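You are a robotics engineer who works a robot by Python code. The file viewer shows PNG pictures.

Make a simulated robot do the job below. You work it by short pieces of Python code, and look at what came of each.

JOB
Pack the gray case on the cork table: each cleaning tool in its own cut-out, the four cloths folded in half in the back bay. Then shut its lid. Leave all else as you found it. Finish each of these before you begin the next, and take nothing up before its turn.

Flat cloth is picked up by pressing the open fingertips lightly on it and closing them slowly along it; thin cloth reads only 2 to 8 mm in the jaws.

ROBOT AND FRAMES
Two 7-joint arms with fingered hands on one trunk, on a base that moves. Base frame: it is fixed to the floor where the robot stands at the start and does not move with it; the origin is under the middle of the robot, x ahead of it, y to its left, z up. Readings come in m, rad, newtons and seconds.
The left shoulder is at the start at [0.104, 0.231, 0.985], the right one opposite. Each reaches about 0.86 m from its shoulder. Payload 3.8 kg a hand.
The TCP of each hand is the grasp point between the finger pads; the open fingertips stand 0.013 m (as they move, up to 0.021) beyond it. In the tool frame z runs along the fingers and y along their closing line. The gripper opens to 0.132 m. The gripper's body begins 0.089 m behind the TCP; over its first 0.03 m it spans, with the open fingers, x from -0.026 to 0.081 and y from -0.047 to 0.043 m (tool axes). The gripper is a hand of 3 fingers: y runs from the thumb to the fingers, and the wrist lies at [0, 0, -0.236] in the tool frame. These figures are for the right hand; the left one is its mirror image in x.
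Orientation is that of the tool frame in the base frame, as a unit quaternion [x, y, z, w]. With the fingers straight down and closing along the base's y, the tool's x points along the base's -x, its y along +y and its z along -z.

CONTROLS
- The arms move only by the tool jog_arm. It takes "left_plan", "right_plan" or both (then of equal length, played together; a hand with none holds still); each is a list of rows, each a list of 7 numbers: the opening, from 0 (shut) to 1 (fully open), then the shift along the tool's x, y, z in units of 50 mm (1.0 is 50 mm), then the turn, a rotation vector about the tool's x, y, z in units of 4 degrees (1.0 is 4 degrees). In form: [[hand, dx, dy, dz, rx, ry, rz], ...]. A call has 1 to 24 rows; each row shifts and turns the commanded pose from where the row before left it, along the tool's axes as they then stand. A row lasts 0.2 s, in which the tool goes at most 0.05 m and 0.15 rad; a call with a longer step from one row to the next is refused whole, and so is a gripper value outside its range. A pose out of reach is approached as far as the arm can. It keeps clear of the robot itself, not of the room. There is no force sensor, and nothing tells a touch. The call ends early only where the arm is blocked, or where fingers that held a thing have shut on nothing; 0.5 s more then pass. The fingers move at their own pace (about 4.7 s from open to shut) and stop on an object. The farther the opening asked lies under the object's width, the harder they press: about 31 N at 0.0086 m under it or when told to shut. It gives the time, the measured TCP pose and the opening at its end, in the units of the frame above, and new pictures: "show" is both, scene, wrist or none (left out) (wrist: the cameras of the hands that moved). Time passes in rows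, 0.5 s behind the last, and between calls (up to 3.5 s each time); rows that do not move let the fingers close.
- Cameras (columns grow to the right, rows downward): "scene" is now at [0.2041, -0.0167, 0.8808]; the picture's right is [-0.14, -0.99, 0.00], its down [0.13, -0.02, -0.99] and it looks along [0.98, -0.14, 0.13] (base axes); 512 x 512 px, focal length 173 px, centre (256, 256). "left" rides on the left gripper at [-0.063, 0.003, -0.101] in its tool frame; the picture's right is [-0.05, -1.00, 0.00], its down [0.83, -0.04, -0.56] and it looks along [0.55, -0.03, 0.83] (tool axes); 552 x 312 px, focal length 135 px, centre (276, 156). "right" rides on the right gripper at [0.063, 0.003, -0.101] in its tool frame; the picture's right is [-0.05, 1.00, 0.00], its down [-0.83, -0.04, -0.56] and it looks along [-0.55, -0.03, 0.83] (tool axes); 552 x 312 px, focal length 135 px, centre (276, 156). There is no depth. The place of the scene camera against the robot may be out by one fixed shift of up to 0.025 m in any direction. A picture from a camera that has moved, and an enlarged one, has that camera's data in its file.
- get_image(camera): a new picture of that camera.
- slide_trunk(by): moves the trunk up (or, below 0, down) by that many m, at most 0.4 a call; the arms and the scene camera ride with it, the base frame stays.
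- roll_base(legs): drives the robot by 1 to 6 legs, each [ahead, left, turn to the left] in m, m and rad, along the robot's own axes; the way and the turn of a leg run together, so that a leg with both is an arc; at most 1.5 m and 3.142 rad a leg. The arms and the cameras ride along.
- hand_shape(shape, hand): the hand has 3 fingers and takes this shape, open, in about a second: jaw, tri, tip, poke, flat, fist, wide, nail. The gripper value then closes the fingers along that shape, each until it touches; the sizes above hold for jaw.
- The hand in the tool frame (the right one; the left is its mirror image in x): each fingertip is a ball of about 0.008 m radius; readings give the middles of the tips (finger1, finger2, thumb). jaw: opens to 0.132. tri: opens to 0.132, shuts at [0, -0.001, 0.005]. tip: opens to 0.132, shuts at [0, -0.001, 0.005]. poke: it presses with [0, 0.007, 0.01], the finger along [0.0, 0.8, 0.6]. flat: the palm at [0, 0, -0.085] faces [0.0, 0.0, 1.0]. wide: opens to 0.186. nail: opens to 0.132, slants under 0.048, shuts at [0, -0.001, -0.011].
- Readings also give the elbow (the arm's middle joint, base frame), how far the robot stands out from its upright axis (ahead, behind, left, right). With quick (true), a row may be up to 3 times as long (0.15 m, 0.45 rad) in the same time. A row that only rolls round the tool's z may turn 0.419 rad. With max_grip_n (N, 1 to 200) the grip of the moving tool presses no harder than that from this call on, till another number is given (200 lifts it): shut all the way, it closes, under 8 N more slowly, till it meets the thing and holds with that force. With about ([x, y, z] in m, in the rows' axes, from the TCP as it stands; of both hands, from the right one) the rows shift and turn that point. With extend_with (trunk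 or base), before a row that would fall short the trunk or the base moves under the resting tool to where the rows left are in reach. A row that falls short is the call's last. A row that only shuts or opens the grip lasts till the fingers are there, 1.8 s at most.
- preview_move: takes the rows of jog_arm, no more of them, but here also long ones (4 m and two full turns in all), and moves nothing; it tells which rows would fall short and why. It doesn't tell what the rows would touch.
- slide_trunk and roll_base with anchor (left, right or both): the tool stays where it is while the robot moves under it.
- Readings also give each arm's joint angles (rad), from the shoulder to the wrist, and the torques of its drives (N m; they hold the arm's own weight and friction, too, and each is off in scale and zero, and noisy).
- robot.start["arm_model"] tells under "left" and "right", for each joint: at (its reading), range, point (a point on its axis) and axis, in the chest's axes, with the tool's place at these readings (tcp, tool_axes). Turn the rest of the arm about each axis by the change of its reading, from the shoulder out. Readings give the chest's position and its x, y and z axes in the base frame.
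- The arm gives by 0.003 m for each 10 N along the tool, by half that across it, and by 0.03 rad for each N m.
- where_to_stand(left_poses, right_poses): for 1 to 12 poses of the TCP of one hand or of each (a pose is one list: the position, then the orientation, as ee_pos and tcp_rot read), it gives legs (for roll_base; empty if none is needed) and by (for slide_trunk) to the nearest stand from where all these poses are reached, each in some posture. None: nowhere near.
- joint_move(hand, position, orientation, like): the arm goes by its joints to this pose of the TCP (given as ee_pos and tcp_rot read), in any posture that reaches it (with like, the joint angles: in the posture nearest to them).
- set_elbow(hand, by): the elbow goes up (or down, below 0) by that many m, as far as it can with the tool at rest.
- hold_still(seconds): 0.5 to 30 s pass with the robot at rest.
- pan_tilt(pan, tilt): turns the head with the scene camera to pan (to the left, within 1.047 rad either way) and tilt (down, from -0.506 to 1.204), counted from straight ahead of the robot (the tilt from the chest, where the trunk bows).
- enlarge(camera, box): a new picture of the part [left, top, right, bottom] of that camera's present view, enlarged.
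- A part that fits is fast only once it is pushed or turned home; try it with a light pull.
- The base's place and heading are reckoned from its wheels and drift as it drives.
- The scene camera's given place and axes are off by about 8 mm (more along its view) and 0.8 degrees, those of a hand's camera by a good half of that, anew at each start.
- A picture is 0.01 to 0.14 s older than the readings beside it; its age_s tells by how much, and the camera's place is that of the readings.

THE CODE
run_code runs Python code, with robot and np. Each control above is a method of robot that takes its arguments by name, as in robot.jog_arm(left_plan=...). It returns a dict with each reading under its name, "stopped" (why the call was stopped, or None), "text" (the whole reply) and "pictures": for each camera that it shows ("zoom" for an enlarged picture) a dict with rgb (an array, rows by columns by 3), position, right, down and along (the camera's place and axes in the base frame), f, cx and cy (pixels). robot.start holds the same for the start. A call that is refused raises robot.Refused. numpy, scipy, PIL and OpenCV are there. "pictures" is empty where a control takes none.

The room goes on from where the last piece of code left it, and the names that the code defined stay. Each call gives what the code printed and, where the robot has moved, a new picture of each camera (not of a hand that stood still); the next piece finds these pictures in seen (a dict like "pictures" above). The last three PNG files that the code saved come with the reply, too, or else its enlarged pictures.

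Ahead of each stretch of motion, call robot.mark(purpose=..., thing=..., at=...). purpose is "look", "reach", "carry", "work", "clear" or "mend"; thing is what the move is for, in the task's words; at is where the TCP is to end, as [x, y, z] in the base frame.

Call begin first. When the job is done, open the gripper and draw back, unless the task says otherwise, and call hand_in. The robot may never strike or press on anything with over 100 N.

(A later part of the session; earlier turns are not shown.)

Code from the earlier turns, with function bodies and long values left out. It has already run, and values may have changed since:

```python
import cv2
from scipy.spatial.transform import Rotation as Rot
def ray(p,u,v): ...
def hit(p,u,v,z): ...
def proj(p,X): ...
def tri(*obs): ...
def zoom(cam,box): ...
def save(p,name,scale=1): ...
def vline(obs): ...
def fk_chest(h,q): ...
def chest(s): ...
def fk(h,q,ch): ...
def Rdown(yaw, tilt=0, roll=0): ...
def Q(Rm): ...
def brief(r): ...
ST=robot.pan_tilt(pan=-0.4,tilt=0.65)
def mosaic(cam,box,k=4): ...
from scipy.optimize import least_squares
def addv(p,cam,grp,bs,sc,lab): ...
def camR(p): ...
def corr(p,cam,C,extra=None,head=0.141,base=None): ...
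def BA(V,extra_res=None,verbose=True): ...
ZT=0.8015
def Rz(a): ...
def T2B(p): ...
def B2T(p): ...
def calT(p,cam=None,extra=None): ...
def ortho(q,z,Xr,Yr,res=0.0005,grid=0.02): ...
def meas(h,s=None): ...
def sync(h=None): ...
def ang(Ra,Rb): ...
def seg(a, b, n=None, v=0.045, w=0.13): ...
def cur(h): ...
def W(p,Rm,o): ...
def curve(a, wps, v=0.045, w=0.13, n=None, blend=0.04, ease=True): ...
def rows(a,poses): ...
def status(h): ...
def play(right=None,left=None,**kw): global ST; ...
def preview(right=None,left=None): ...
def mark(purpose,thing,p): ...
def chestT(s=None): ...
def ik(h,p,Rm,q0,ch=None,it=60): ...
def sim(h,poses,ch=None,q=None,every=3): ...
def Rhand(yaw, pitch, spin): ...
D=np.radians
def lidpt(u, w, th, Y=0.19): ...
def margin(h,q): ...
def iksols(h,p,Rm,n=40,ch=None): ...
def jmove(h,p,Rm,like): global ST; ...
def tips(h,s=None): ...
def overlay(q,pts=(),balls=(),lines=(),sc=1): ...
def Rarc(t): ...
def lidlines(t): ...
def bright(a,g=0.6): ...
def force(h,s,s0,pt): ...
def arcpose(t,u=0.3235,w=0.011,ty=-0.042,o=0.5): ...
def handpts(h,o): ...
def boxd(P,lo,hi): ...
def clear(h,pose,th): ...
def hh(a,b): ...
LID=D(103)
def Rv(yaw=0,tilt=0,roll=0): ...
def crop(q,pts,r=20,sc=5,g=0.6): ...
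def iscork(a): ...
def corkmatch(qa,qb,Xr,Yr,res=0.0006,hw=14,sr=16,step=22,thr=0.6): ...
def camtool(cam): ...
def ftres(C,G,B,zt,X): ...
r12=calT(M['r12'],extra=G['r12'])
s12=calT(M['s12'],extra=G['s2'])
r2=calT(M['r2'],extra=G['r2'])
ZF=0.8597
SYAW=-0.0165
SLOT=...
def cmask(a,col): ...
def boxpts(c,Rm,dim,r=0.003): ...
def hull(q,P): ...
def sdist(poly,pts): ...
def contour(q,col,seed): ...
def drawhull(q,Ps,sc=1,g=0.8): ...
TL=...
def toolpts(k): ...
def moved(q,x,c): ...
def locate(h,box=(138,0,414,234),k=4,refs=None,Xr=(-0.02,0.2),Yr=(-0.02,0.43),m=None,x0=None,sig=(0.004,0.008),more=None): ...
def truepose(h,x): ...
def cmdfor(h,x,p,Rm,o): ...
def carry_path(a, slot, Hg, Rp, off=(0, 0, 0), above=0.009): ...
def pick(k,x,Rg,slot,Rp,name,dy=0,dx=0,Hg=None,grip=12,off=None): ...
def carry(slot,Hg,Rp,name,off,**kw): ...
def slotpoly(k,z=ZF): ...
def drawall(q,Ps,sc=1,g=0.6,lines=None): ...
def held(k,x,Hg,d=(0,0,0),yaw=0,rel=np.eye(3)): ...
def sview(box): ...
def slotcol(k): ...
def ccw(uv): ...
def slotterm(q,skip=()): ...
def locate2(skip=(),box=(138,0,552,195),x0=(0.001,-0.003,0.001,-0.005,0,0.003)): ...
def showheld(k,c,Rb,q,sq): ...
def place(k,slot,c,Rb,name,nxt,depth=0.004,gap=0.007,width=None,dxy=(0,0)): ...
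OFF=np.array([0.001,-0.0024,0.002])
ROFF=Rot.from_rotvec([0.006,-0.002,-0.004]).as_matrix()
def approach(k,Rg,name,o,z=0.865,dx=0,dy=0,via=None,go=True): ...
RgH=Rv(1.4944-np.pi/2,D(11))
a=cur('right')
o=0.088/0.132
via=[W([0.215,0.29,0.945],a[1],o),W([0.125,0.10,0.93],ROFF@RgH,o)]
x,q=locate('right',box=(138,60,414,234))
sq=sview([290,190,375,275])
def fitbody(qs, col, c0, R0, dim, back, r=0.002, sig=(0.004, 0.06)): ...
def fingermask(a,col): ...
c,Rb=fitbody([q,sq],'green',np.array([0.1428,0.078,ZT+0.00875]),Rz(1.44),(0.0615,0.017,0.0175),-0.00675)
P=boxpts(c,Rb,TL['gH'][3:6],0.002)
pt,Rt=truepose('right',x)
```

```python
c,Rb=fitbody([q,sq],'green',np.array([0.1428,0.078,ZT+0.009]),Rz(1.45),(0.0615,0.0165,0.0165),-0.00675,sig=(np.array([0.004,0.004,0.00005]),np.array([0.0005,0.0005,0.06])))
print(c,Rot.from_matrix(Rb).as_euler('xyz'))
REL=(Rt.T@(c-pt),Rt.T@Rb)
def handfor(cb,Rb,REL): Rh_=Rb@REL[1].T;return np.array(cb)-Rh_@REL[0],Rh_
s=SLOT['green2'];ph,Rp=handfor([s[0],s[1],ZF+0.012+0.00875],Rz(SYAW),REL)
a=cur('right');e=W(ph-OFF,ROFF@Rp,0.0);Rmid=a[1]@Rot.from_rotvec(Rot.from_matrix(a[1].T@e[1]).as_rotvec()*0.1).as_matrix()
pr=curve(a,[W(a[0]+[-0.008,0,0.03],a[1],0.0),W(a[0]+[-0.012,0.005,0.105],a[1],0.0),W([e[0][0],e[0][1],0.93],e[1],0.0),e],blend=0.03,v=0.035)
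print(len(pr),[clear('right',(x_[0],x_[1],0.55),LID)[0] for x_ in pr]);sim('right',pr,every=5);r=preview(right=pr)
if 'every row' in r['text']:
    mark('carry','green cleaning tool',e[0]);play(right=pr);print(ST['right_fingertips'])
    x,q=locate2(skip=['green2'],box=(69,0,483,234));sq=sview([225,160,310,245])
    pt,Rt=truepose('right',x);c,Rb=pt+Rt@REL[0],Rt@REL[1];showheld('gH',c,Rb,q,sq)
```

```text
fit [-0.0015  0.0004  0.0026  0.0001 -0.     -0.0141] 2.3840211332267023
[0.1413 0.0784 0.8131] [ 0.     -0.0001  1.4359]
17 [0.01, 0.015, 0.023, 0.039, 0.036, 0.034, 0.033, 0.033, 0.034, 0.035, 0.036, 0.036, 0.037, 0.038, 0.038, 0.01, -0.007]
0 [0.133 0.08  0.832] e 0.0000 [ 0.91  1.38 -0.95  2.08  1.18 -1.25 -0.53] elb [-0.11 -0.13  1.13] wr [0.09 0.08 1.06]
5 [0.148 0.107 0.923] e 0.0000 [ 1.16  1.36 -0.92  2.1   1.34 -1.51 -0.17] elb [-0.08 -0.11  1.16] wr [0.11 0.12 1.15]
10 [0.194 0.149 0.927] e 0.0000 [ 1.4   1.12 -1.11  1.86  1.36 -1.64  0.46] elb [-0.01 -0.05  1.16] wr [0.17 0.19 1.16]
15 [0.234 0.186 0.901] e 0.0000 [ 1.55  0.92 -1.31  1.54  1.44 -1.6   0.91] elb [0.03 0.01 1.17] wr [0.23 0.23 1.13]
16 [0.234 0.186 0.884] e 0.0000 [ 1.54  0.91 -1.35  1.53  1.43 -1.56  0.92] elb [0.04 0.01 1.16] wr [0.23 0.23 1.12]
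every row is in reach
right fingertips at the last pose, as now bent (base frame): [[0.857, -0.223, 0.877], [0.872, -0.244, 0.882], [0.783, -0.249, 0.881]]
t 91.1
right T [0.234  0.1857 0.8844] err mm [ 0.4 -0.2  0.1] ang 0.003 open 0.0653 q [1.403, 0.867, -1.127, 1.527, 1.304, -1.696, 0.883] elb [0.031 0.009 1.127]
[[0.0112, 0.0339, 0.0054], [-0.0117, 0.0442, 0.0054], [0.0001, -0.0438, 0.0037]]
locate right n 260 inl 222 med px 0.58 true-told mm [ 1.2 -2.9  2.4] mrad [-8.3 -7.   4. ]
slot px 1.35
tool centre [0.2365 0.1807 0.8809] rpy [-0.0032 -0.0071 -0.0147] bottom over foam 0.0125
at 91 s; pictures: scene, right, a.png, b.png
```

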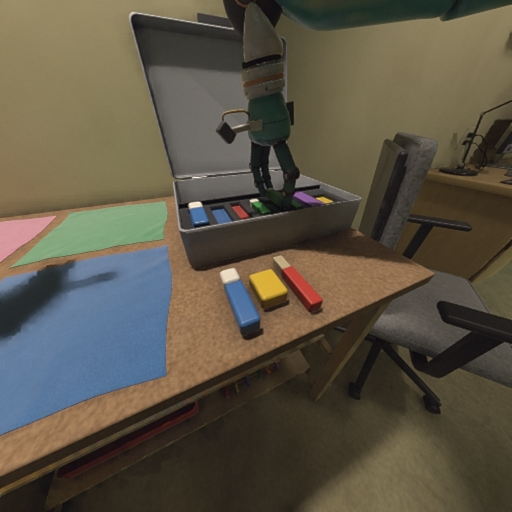

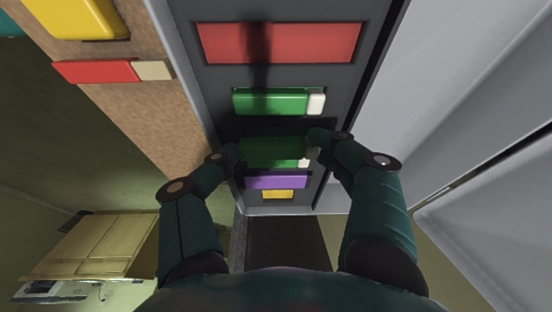

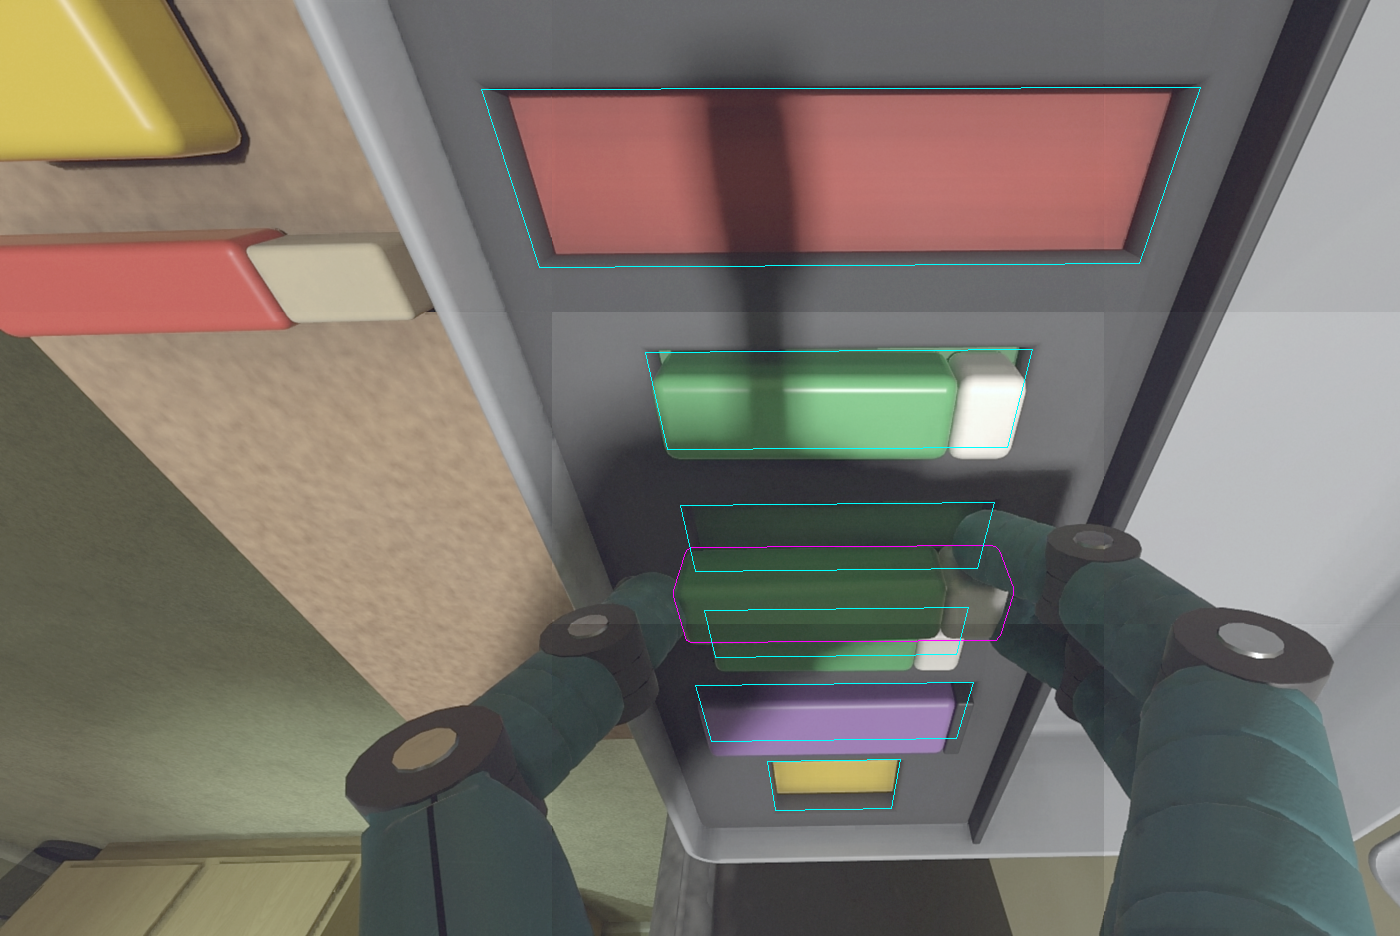

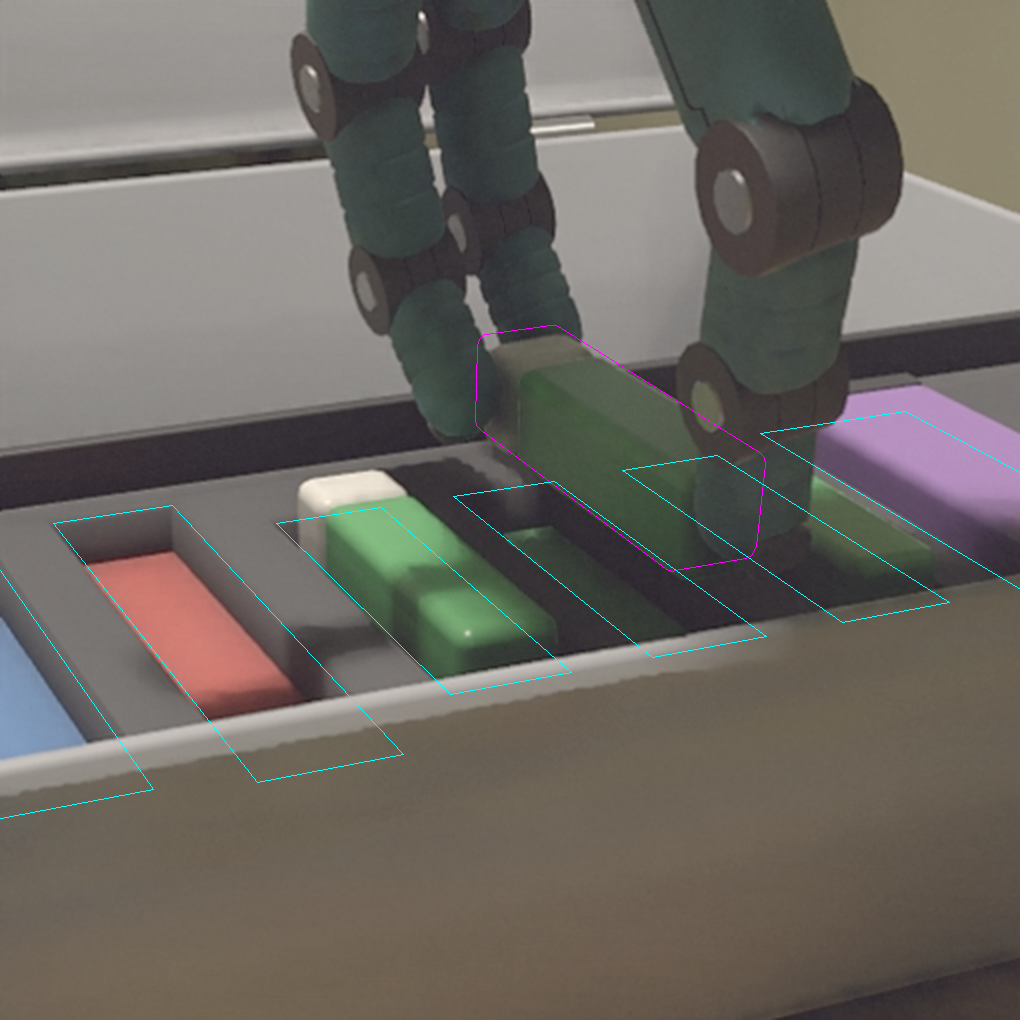

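```python
c2=c+[-0.0002,-0.0016,-0.002];showheld('gH',c2,Rb,q,sq)
P=boxpts(c2,Rb,TL['gH'][3:6],0.002);save(drawall(q,[P],2,0.5)[900:1400,1200:2200],'a.png')
print(tips('right')+x[:3])
```

```text
tool centre [0.2363 0.1791 0.8789] rpy [-0.0032 -0.0071 -0.0147] bottom over foam 0.0105
[[0.2687 0.1941 0.8794]
 [0.2799 0.172  0.8837]
 [0.1915 0.1804 0.8831]]
at 91 s; pictures: b.png, a.png
```

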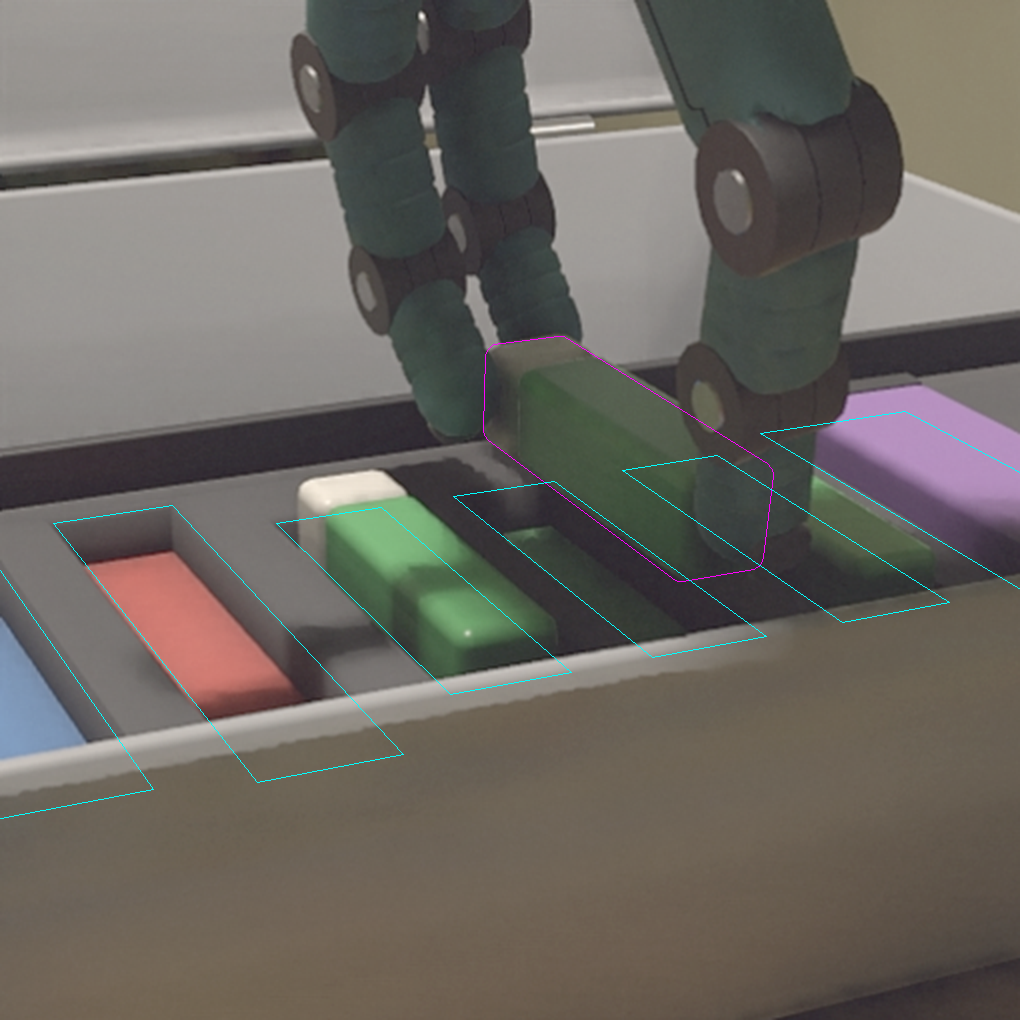

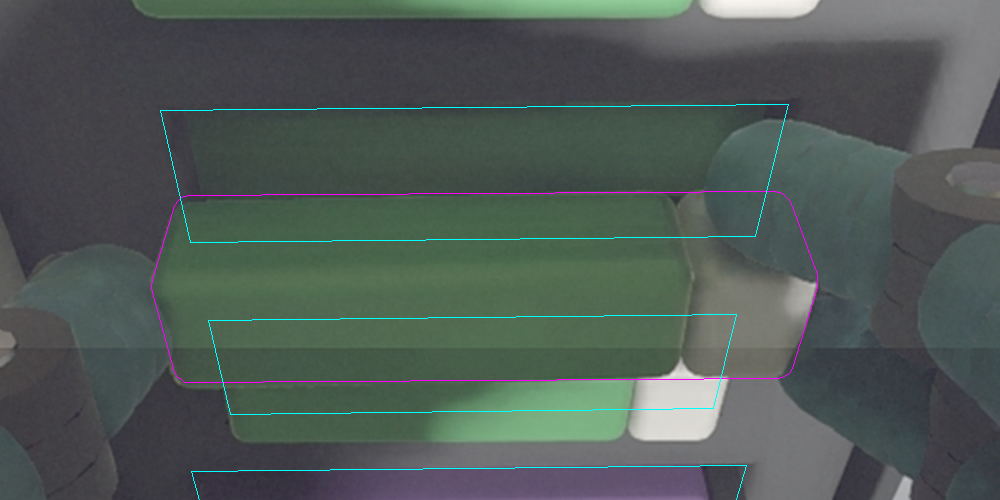

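```python
place('gH','green2',c2+[0,-0.0003,0],Rz(0.006)@Rb,'green cleaning tool',None,depth=0.0013,gap=0.0055,width=0.075,dxy=(0.0002,0))
Ry=Rv(-np.pi/2)
a=cur('right');o=0.063/0.132
via=[W([0.225,0.19,0.935],a[1],o),W([0.085,0.275,0.93],ROFF@Ry,o)]
if approach('ye',Ry,'yellow sponge',o,z=0.868,via=via):
    x,q=locate('right',Yr=(0.05,0.43));sq=sview([180,165,350,250])
    save(drawhull(q,[toolpts(k) for k in ('bL','re','ye')]),'a.png');save(drawall(sq,[],1.5),'b.png');print(ST['right_fingertips'])
```

```text
shift mm [ -0.3   2.7 -11.8] turn [ 0.0032  0.0071 -0.0077]
t 92.2
right T [0.2336 0.1884 0.8732] err mm [ 0.3 -0.2  0.6] ang 0.003 open 0.0653 q [1.388, 0.852, -1.131, 1.51, 1.293, -1.682, 0.888] elb [0.032 0.012 1.121]
t 94.3
right T [0.2334 0.1877 0.9029] err mm [ 0.1 -0.9  0.3] ang 0.003 open 0.0813 q [1.424, 0.873, -1.103, 1.529, 1.328, -1.735, 0.888] elb [0.032 0.01  1.135]
clear 0.031 hands 0.196
every row is in reach
t 96.1
right T [0.0718 0.2793 0.8667] err mm [-0.2 -0.6  0.7] ang 0.006 open 0.0627 q [1.227, 0.894, -1.072, 2.143, 1.309, -1.648, 1.447] elb [ 0.007 -0.013  1.087]
locate right n 294 inl 269 med px 0.70 true-told mm [ 1.6 -2.8  1.2] mrad [ -7.7 -10.7   3.9]
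[[0.0116, 0.0388, 0.0049], [-0.0123, 0.0393, 0.0049], [0.0, -0.0409, 0.0047]]
at 96 s; pictures: scene, right, a.png, b.png
```

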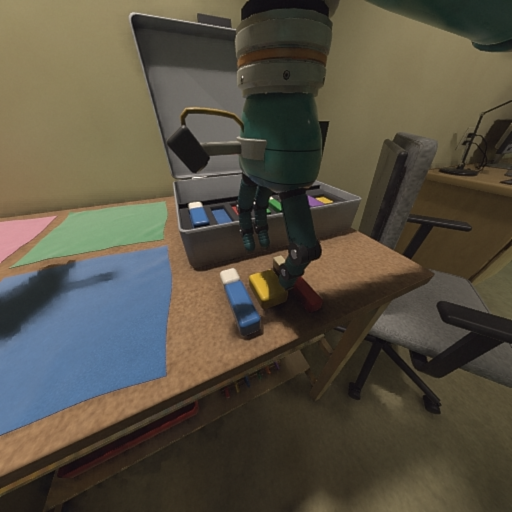

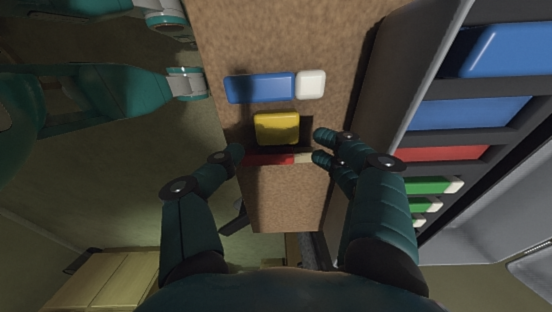

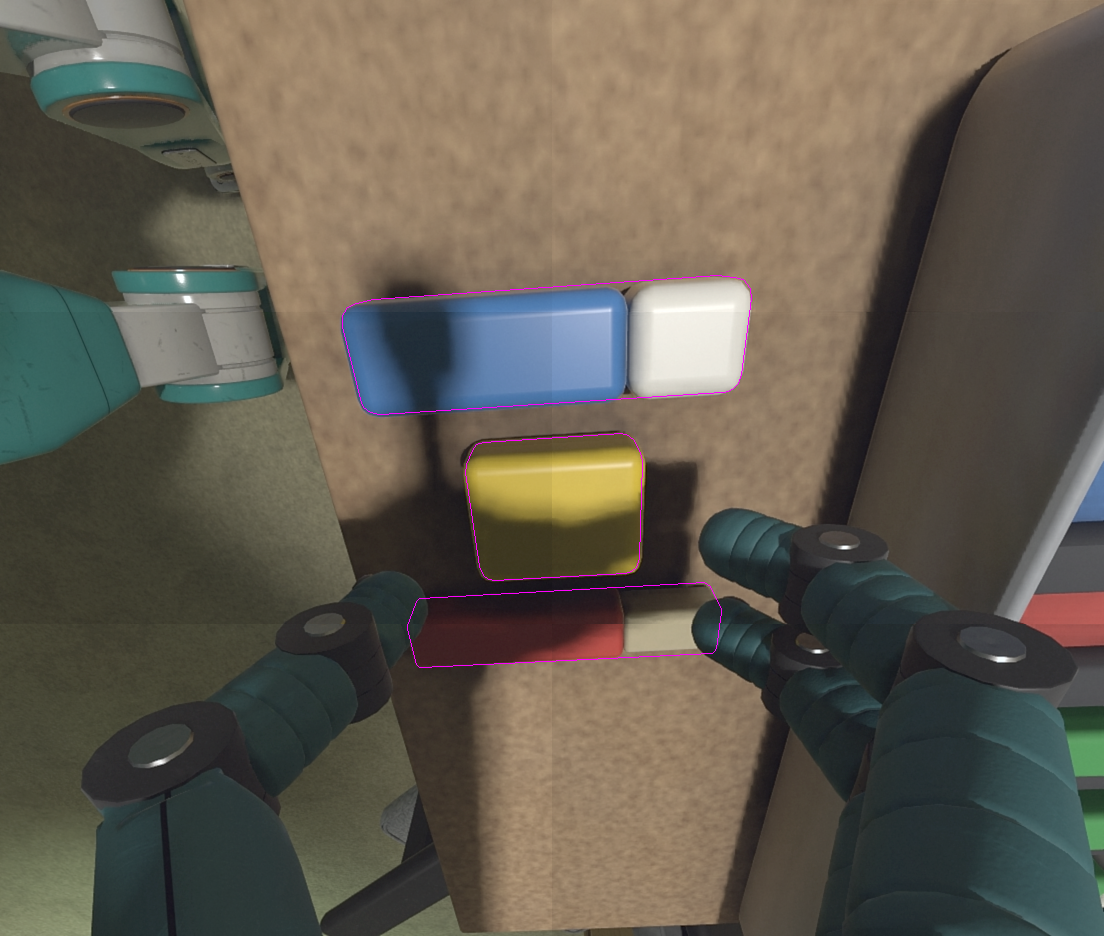

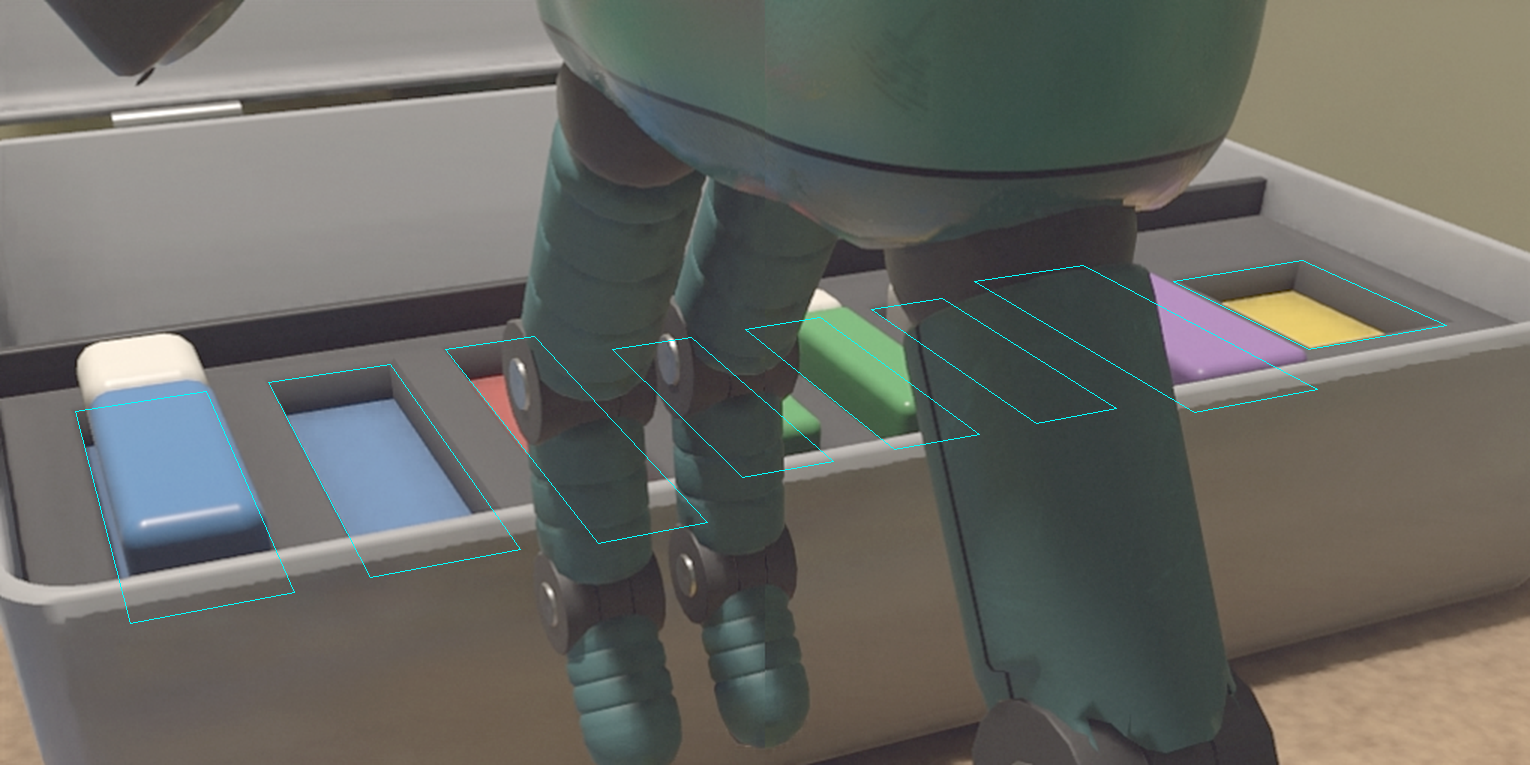

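```python
TL['ye']=(0.073,0.2775,0,0.0513,0.040,0.0225)
ROFF2=Rot.from_rotvec([0.008,0.007,-0.004]).as_matrix()
Hg=pick('ye',x,Ry,'yellow',None,'yellow sponge',Hg=0.021,grip=8)
if ST['right_opening']>0.04:
    carry('yellow',Hg,ROFF2@Rv(-np.pi/2+SYAW),'yellow sponge',OFF+[0,0.0005,0.0005])
    x,q=locate('right',box=(69,0,483,234),x0=(0.001,-0.002,0.002,-0.008,-0.006,0.004),refs=[r2,s12,r12]);sq=sview([280,160,365,245])
    c,Rb=held('ye',x,Hg,rel=Rz(np.pi/2));showheld('ye',c,Rb,q,sq)
```

```text
t 98.4
right T [0.0716 0.2803 0.8211] err mm [ 0.1 -0.6  0.5] ang 0.005 open 0.0474 q [1.155, 0.862, -1.127, 2.089, 1.21, -1.585, 1.419] elb [-0.001 -0.012  1.062]
grip 0.0474 [[0.0121, 0.0316, 0.0051], [-0.0114, 0.0326, 0.0051], [0.0002, -0.0322, 0.005]]
t 101.3
right T [0.2327 0.0501 0.8869] err mm [ 0.3 -0.5 -0.3] ang 0.005 open 0.047 q [1.203, 1.166, -0.942, 1.459, 1.466, -1.55, 0.541] elb [-0.037 -0.077  1.133]
locate right n 266 inl 212 med px 0.63 true-told mm [ 0.3 -1.5  2.7] mrad [-11.3  -4.5   6.4]
tool centre [0.233  0.0486 0.8798] rpy [ 0.0006  0.0031 -0.0109] bottom over foam 0.0089
at 101 s; pictures: scene, right, a.png, b.png
```

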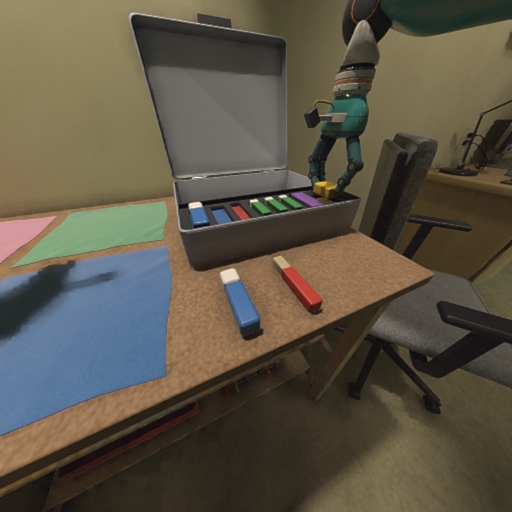

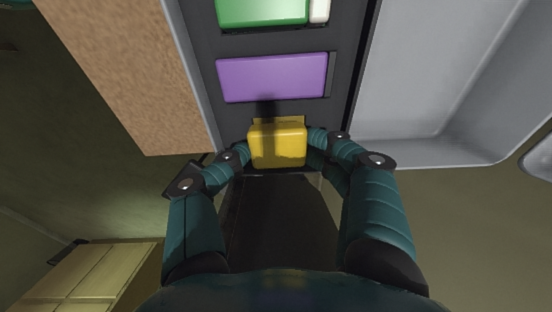

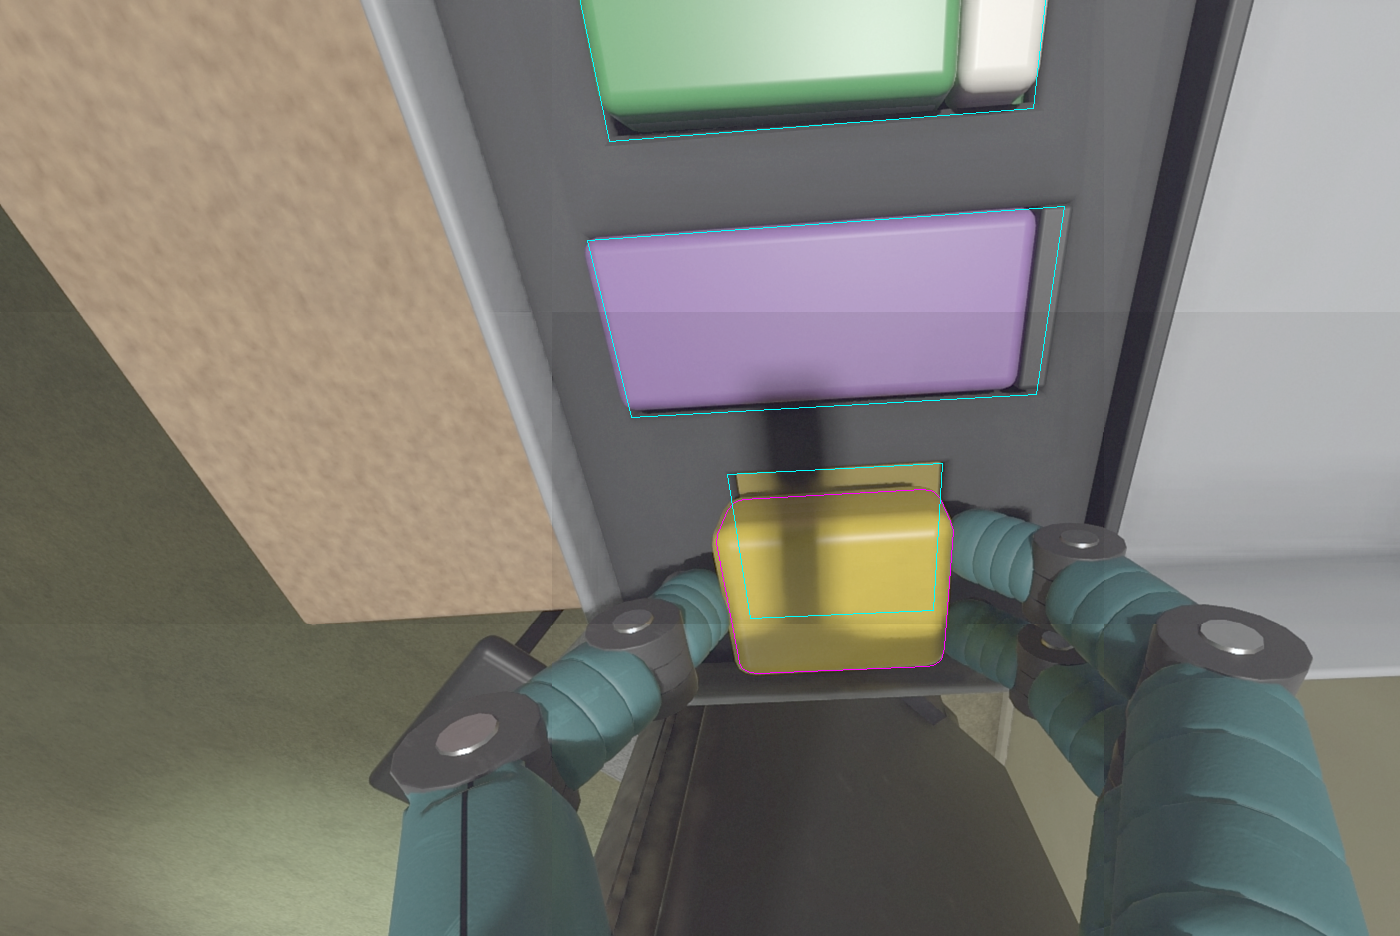

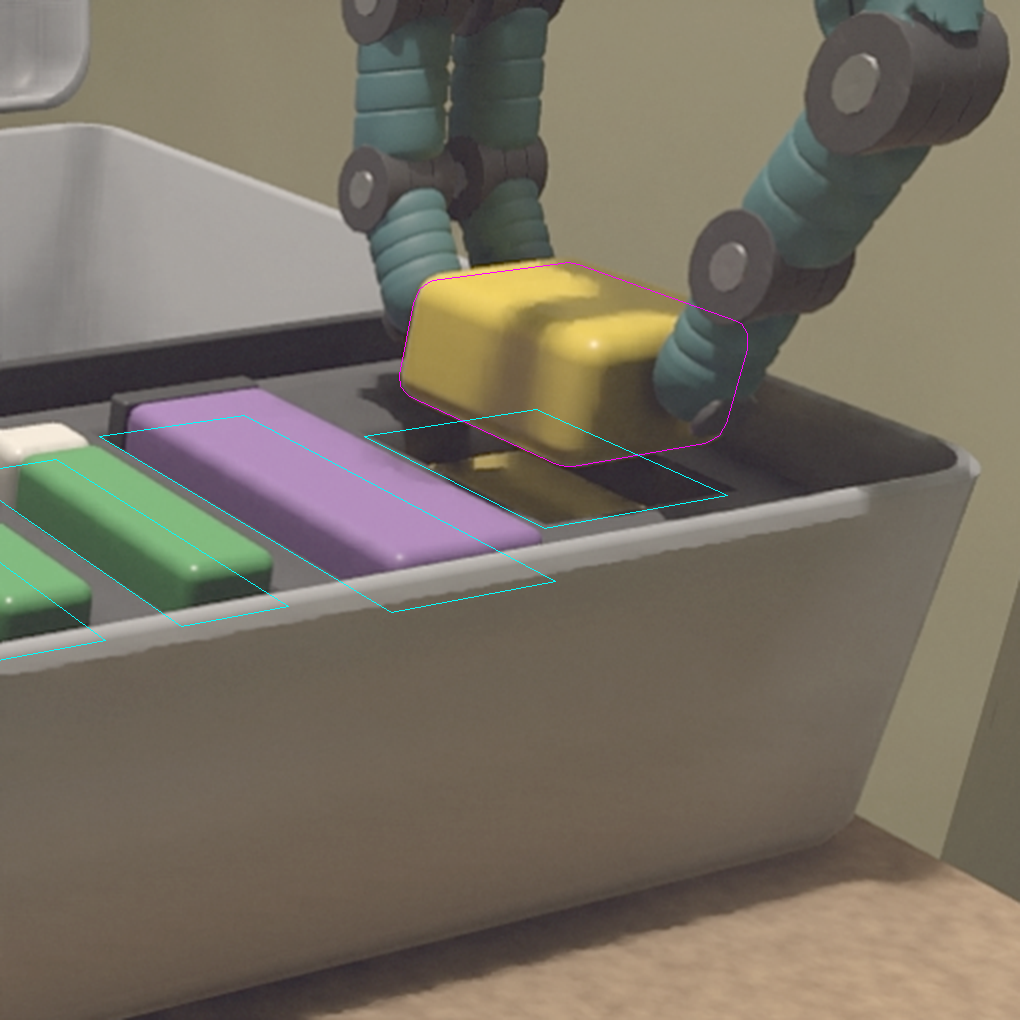

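```python
place('ye','yellow',c,Rb,'yellow sponge',None,depth=0.006,gap=0.008,width=0.0513,dxy=(0,-0.0003))
a=cur('right');o=0.031/0.132
via=[W([0.222,0.06,0.935],a[1],o),W([0.085,0.225,0.915],ROFF@Rv(0),o)]
if approach('re',Rv(0),'red cleaning tool',o,z=0.865,via=via):
    x,q=locate('right');sq=sview([180,165,350,250])
    save(drawhull(q,[toolpts(k) for k in ('bL','re')]),'a.png');save(drawall(sq,[],1.5),'b.png')
```

```text
shift mm [  0.4  -0.2 -14.9] turn [-0.0007 -0.0031 -0.0056]
t 102.4
right T [0.2333 0.0495 0.8725] err mm [ 0.5 -1.   0.2] ang 0.005 open 0.047 q [1.18, 1.157, -0.949, 1.457, 1.443, -1.52, 0.552] elb [-0.039 -0.077  1.127]
t 104.5
right T [0.2331 0.0498 0.9019] err mm [ 0.3 -0.6 -0.4] ang 0.005 open 0.0582 q [1.216, 1.18, -0.927, 1.475, 1.47, -1.574, 0.559] elb [-0.038 -0.078  1.139]
clear 0.033 hands 0.248
every row is in reach
t 107.9
right T [0.0723 0.2348 0.8631] err mm [ 0.1 -0.3  0.1] ang 0.004 open 0.0304 q [1.187, 1.04, -1.07, 2.187, 1.325, -1.58, -0.208] elb [-0.019 -0.051  1.103]
locate right n 218 inl 207 med px 0.66 true-told mm [ 1.8 -2.8  1. ] mrad [-6.6 -3.5  4.9]
at 108 s; pictures: scene, right, a.png, b.png
```

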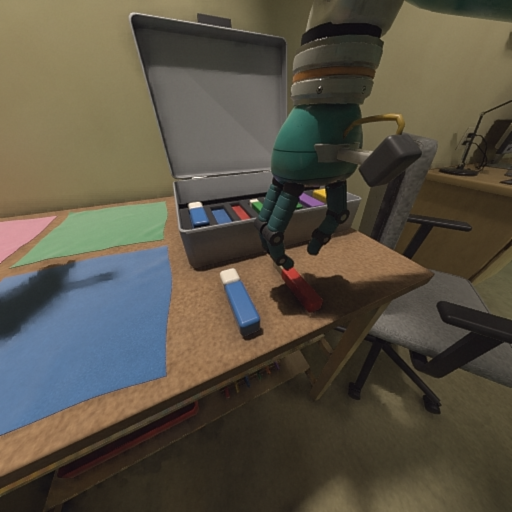

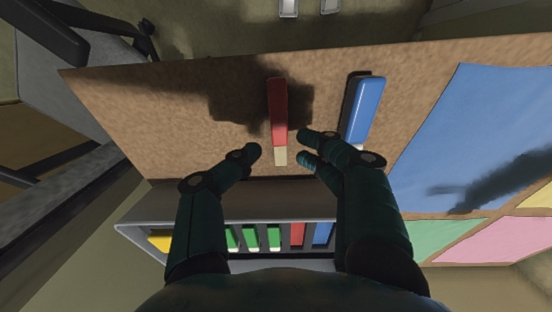

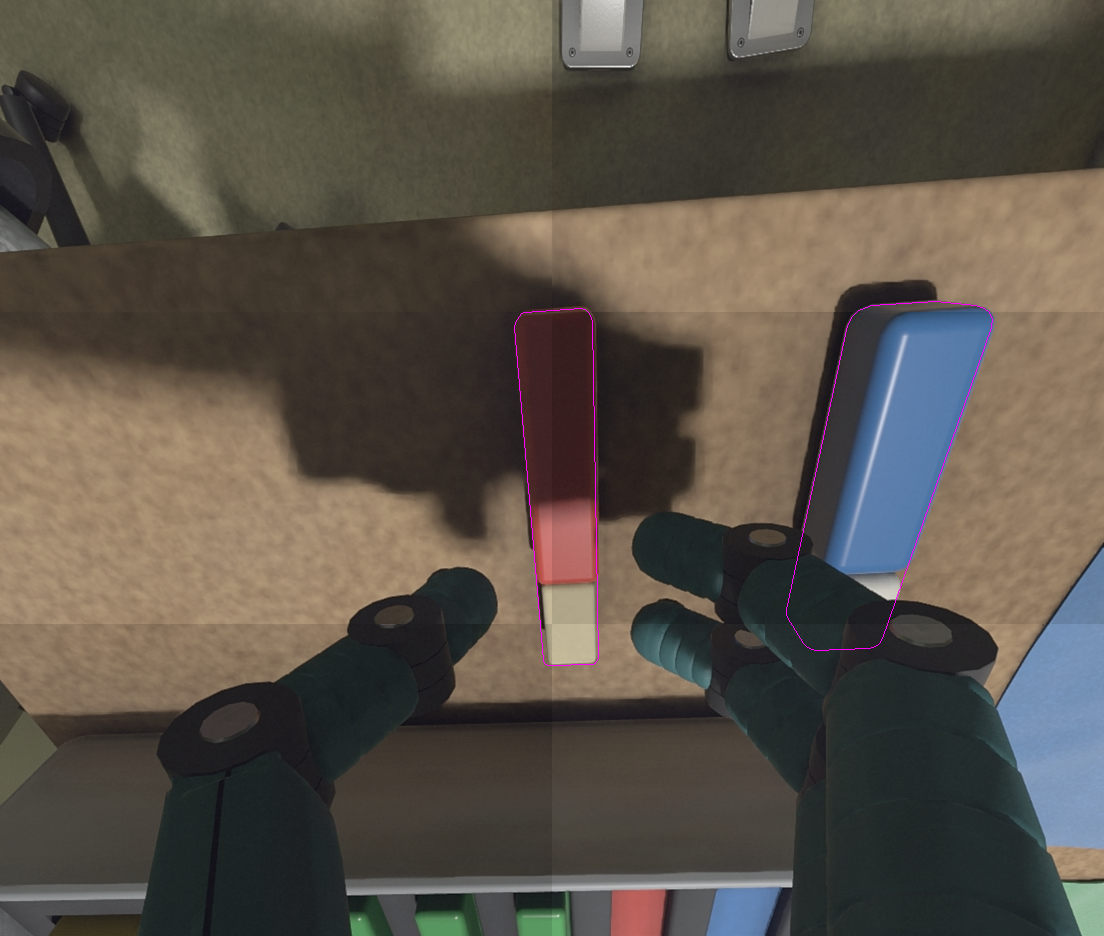

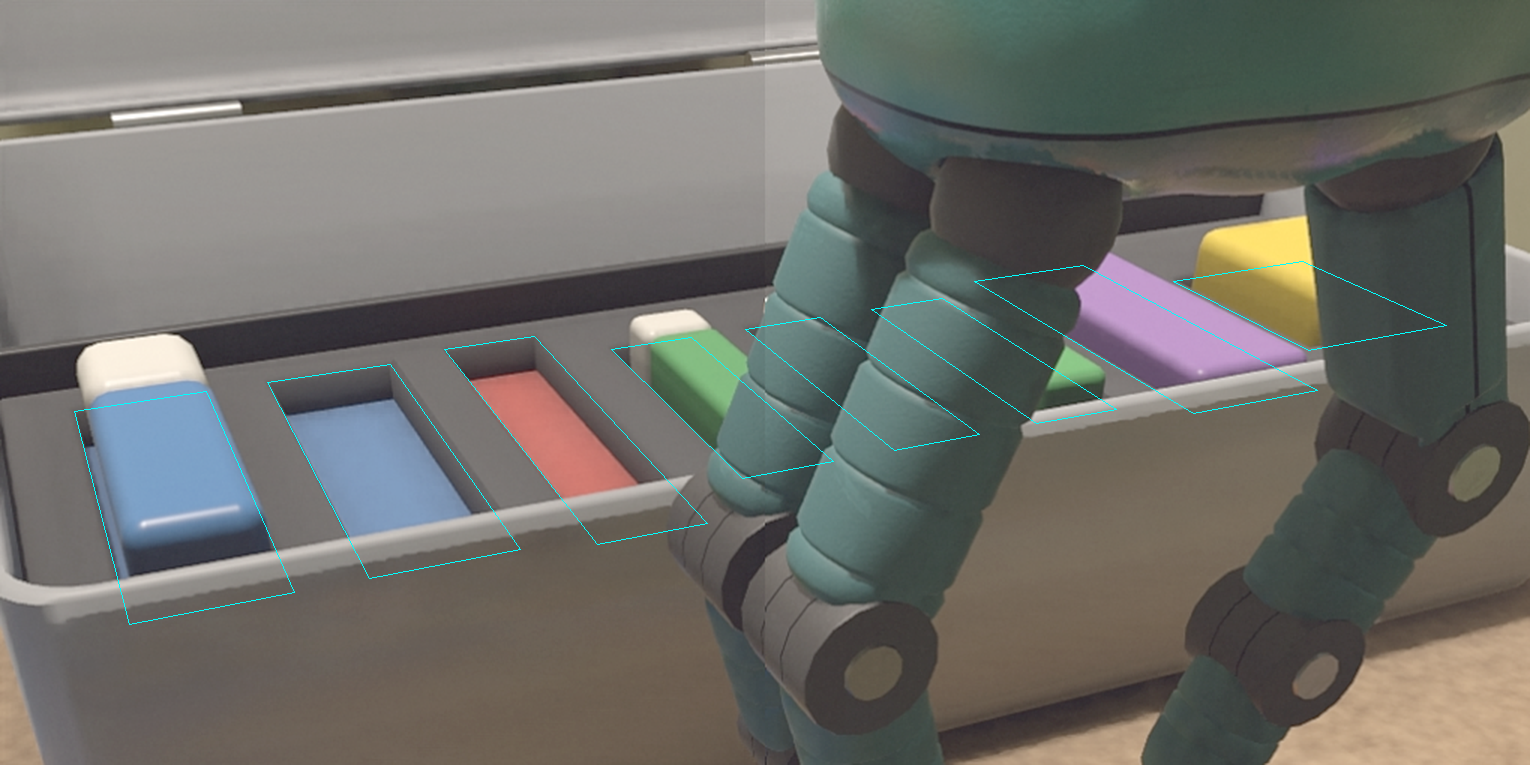

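```python
Hg=pick('re',x,Rv(0),'red',None,'red cleaning tool',Hg=0.020,dy=0.0003)
if ST['right_opening']>0.012:
    carry('red',Hg,ROFF@Rv(SYAW),'red cleaning tool',OFF+[0.0007,-0.001,0])
    x,q=locate2(skip=['red'],box=(60,0,474,195));sq=sview([200,165,285,250])
    c,Rb=held('re',x,Hg);showheld('re',c,Rb,q,sq)
```

```text
t 110.3
right T [0.0713 0.2357 0.8209] err mm [-0.1 -0.4  0.5] ang 0.004 open 0.0163 q [1.121, 1.004, -1.122, 2.136, 1.229, -1.522, -0.232] elb [-0.024 -0.049  1.08 ]
grip 0.0163 [[0.0119, 0.0162, 0.0052], [-0.012, 0.0169, 0.0046], [0.0, -0.015, 0.0037]]
t 112.5
right T [0.2351 0.2581 0.8874] err mm [-0.3  0.2  0.7] ang 0.004 open 0.0163 q [1.403, 0.789, -1.073, 1.491, 1.389, -1.602, -0.595] elb [0.04  0.031 1.119]
locate right n 115 inl 91 med px 0.94 true-told mm [ 1.7 -3.4  1.4] mrad [-6.2  1.5  2.6]
slot px 4.97
tool centre [0.2368 0.2547 0.8785] rpy [-0.0001  0.003  -0.0179] bottom over foam 0.0091
at 113 s; pictures: scene, right, a.png, b.png
```

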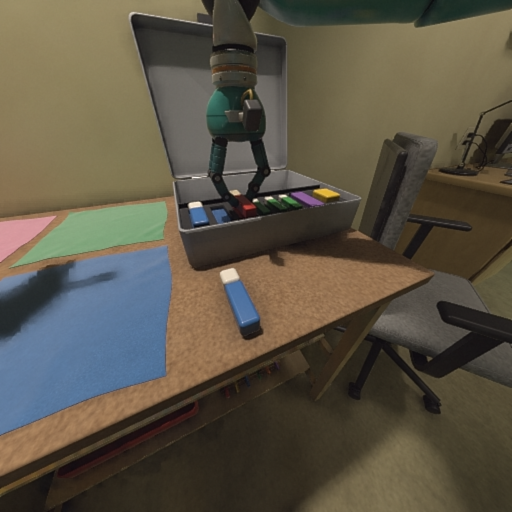

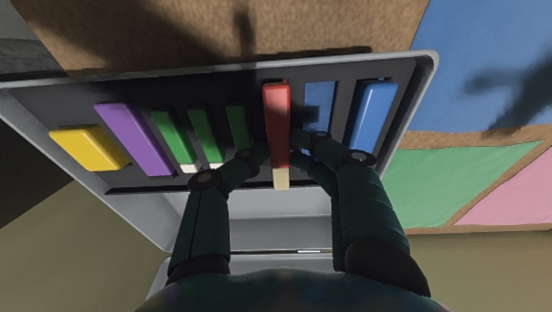

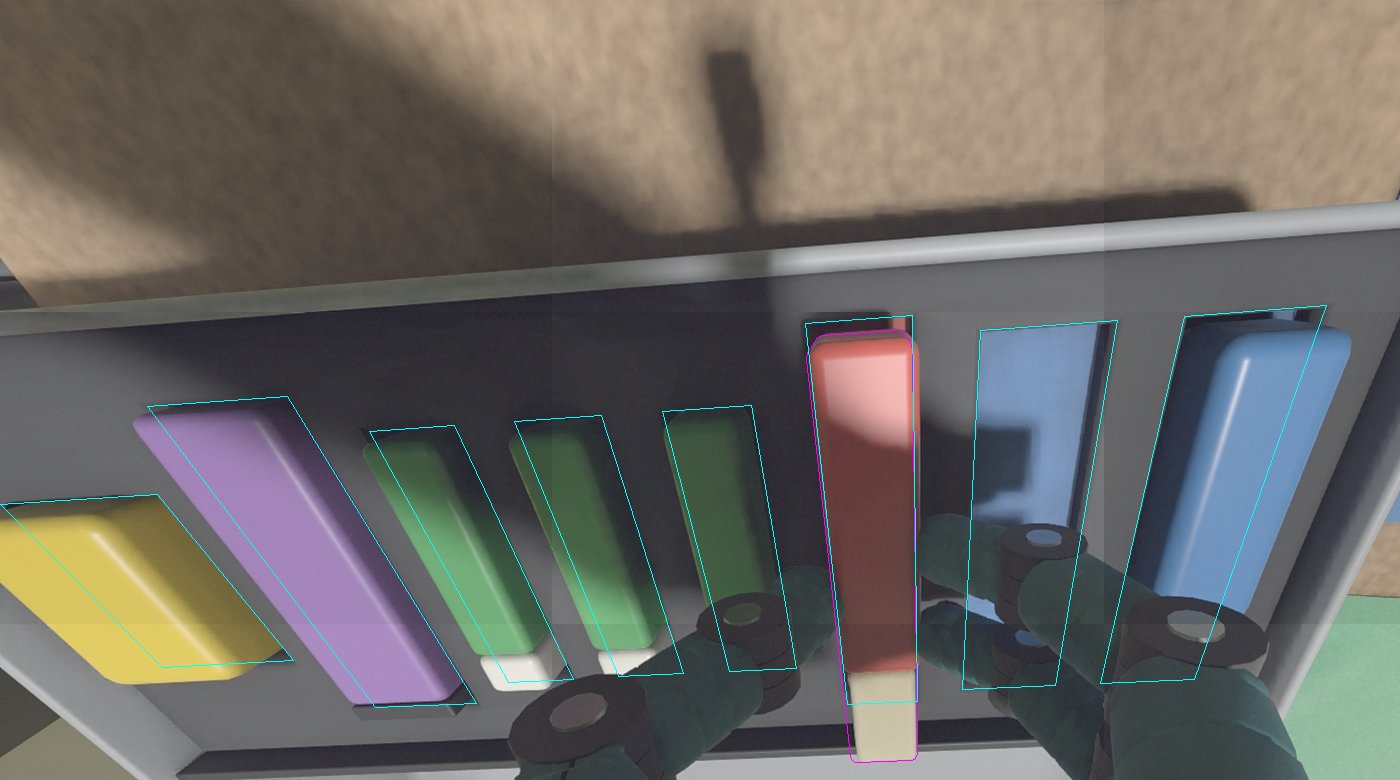

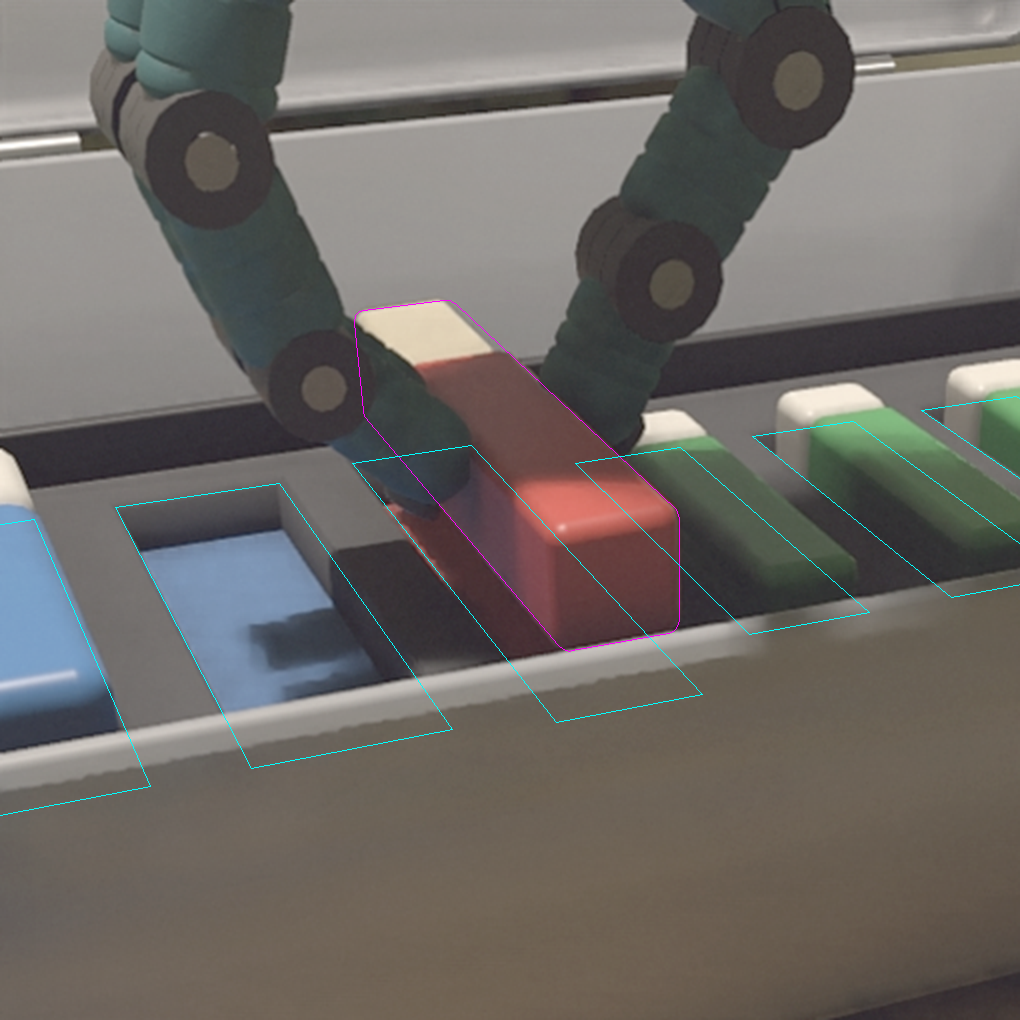

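```python
place('re','red',c+[0,0.0005,0],Rb,'red cleaning tool',None,depth=0.003,gap=0.005)
if approach('bL',Rv(0),'blue cleaning tool',0.037/0.132,z=0.87):
    x,q=locate('right',Yr=(0.05,0.43));sq=sview([180,165,350,250])
    save(drawhull(q,[toolpts('bL')]),'a.png');save(drawall(sq,[],1.5),'b.png')
```

```text
shift mm [  0.3  -0.7 -12.1] turn [ 0.0001 -0.003   0.0014]
t 113.6
right T [0.2358 0.2566 0.8752] err mm [ 0.1 -0.6  0.6] ang 0.007 open 0.0163 q [1.386, 0.784, -1.082, 1.482, 1.374, -1.583, -0.602] elb [0.039 0.03  1.113]
t 115.5
right T [0.2359 0.2568 0.9048] err mm [ 0.3 -0.4  0.2] ang 0.006 open 0.0227 q [1.424, 0.801, -1.054, 1.499, 1.407, -1.634, -0.592] elb [0.041 0.029 1.127]
clear 0.027 hands 0.16
every row is in reach
t 117.3
right T [0.0712 0.325  0.8682] err mm [-0.8 -0.4  0.2] ang 0.004 open 0.0365 q [1.309, 0.77, -1.131, 2.082, 1.312, -1.646, -0.035] elb [0.031 0.027 1.087]
locate right n 132 inl 125 med px 0.54 true-told mm [ 2.6 -3.4  1.1] mrad [-5.4 -2.   3. ]
at 117 s; pictures: scene, right, a.png, b.png
```

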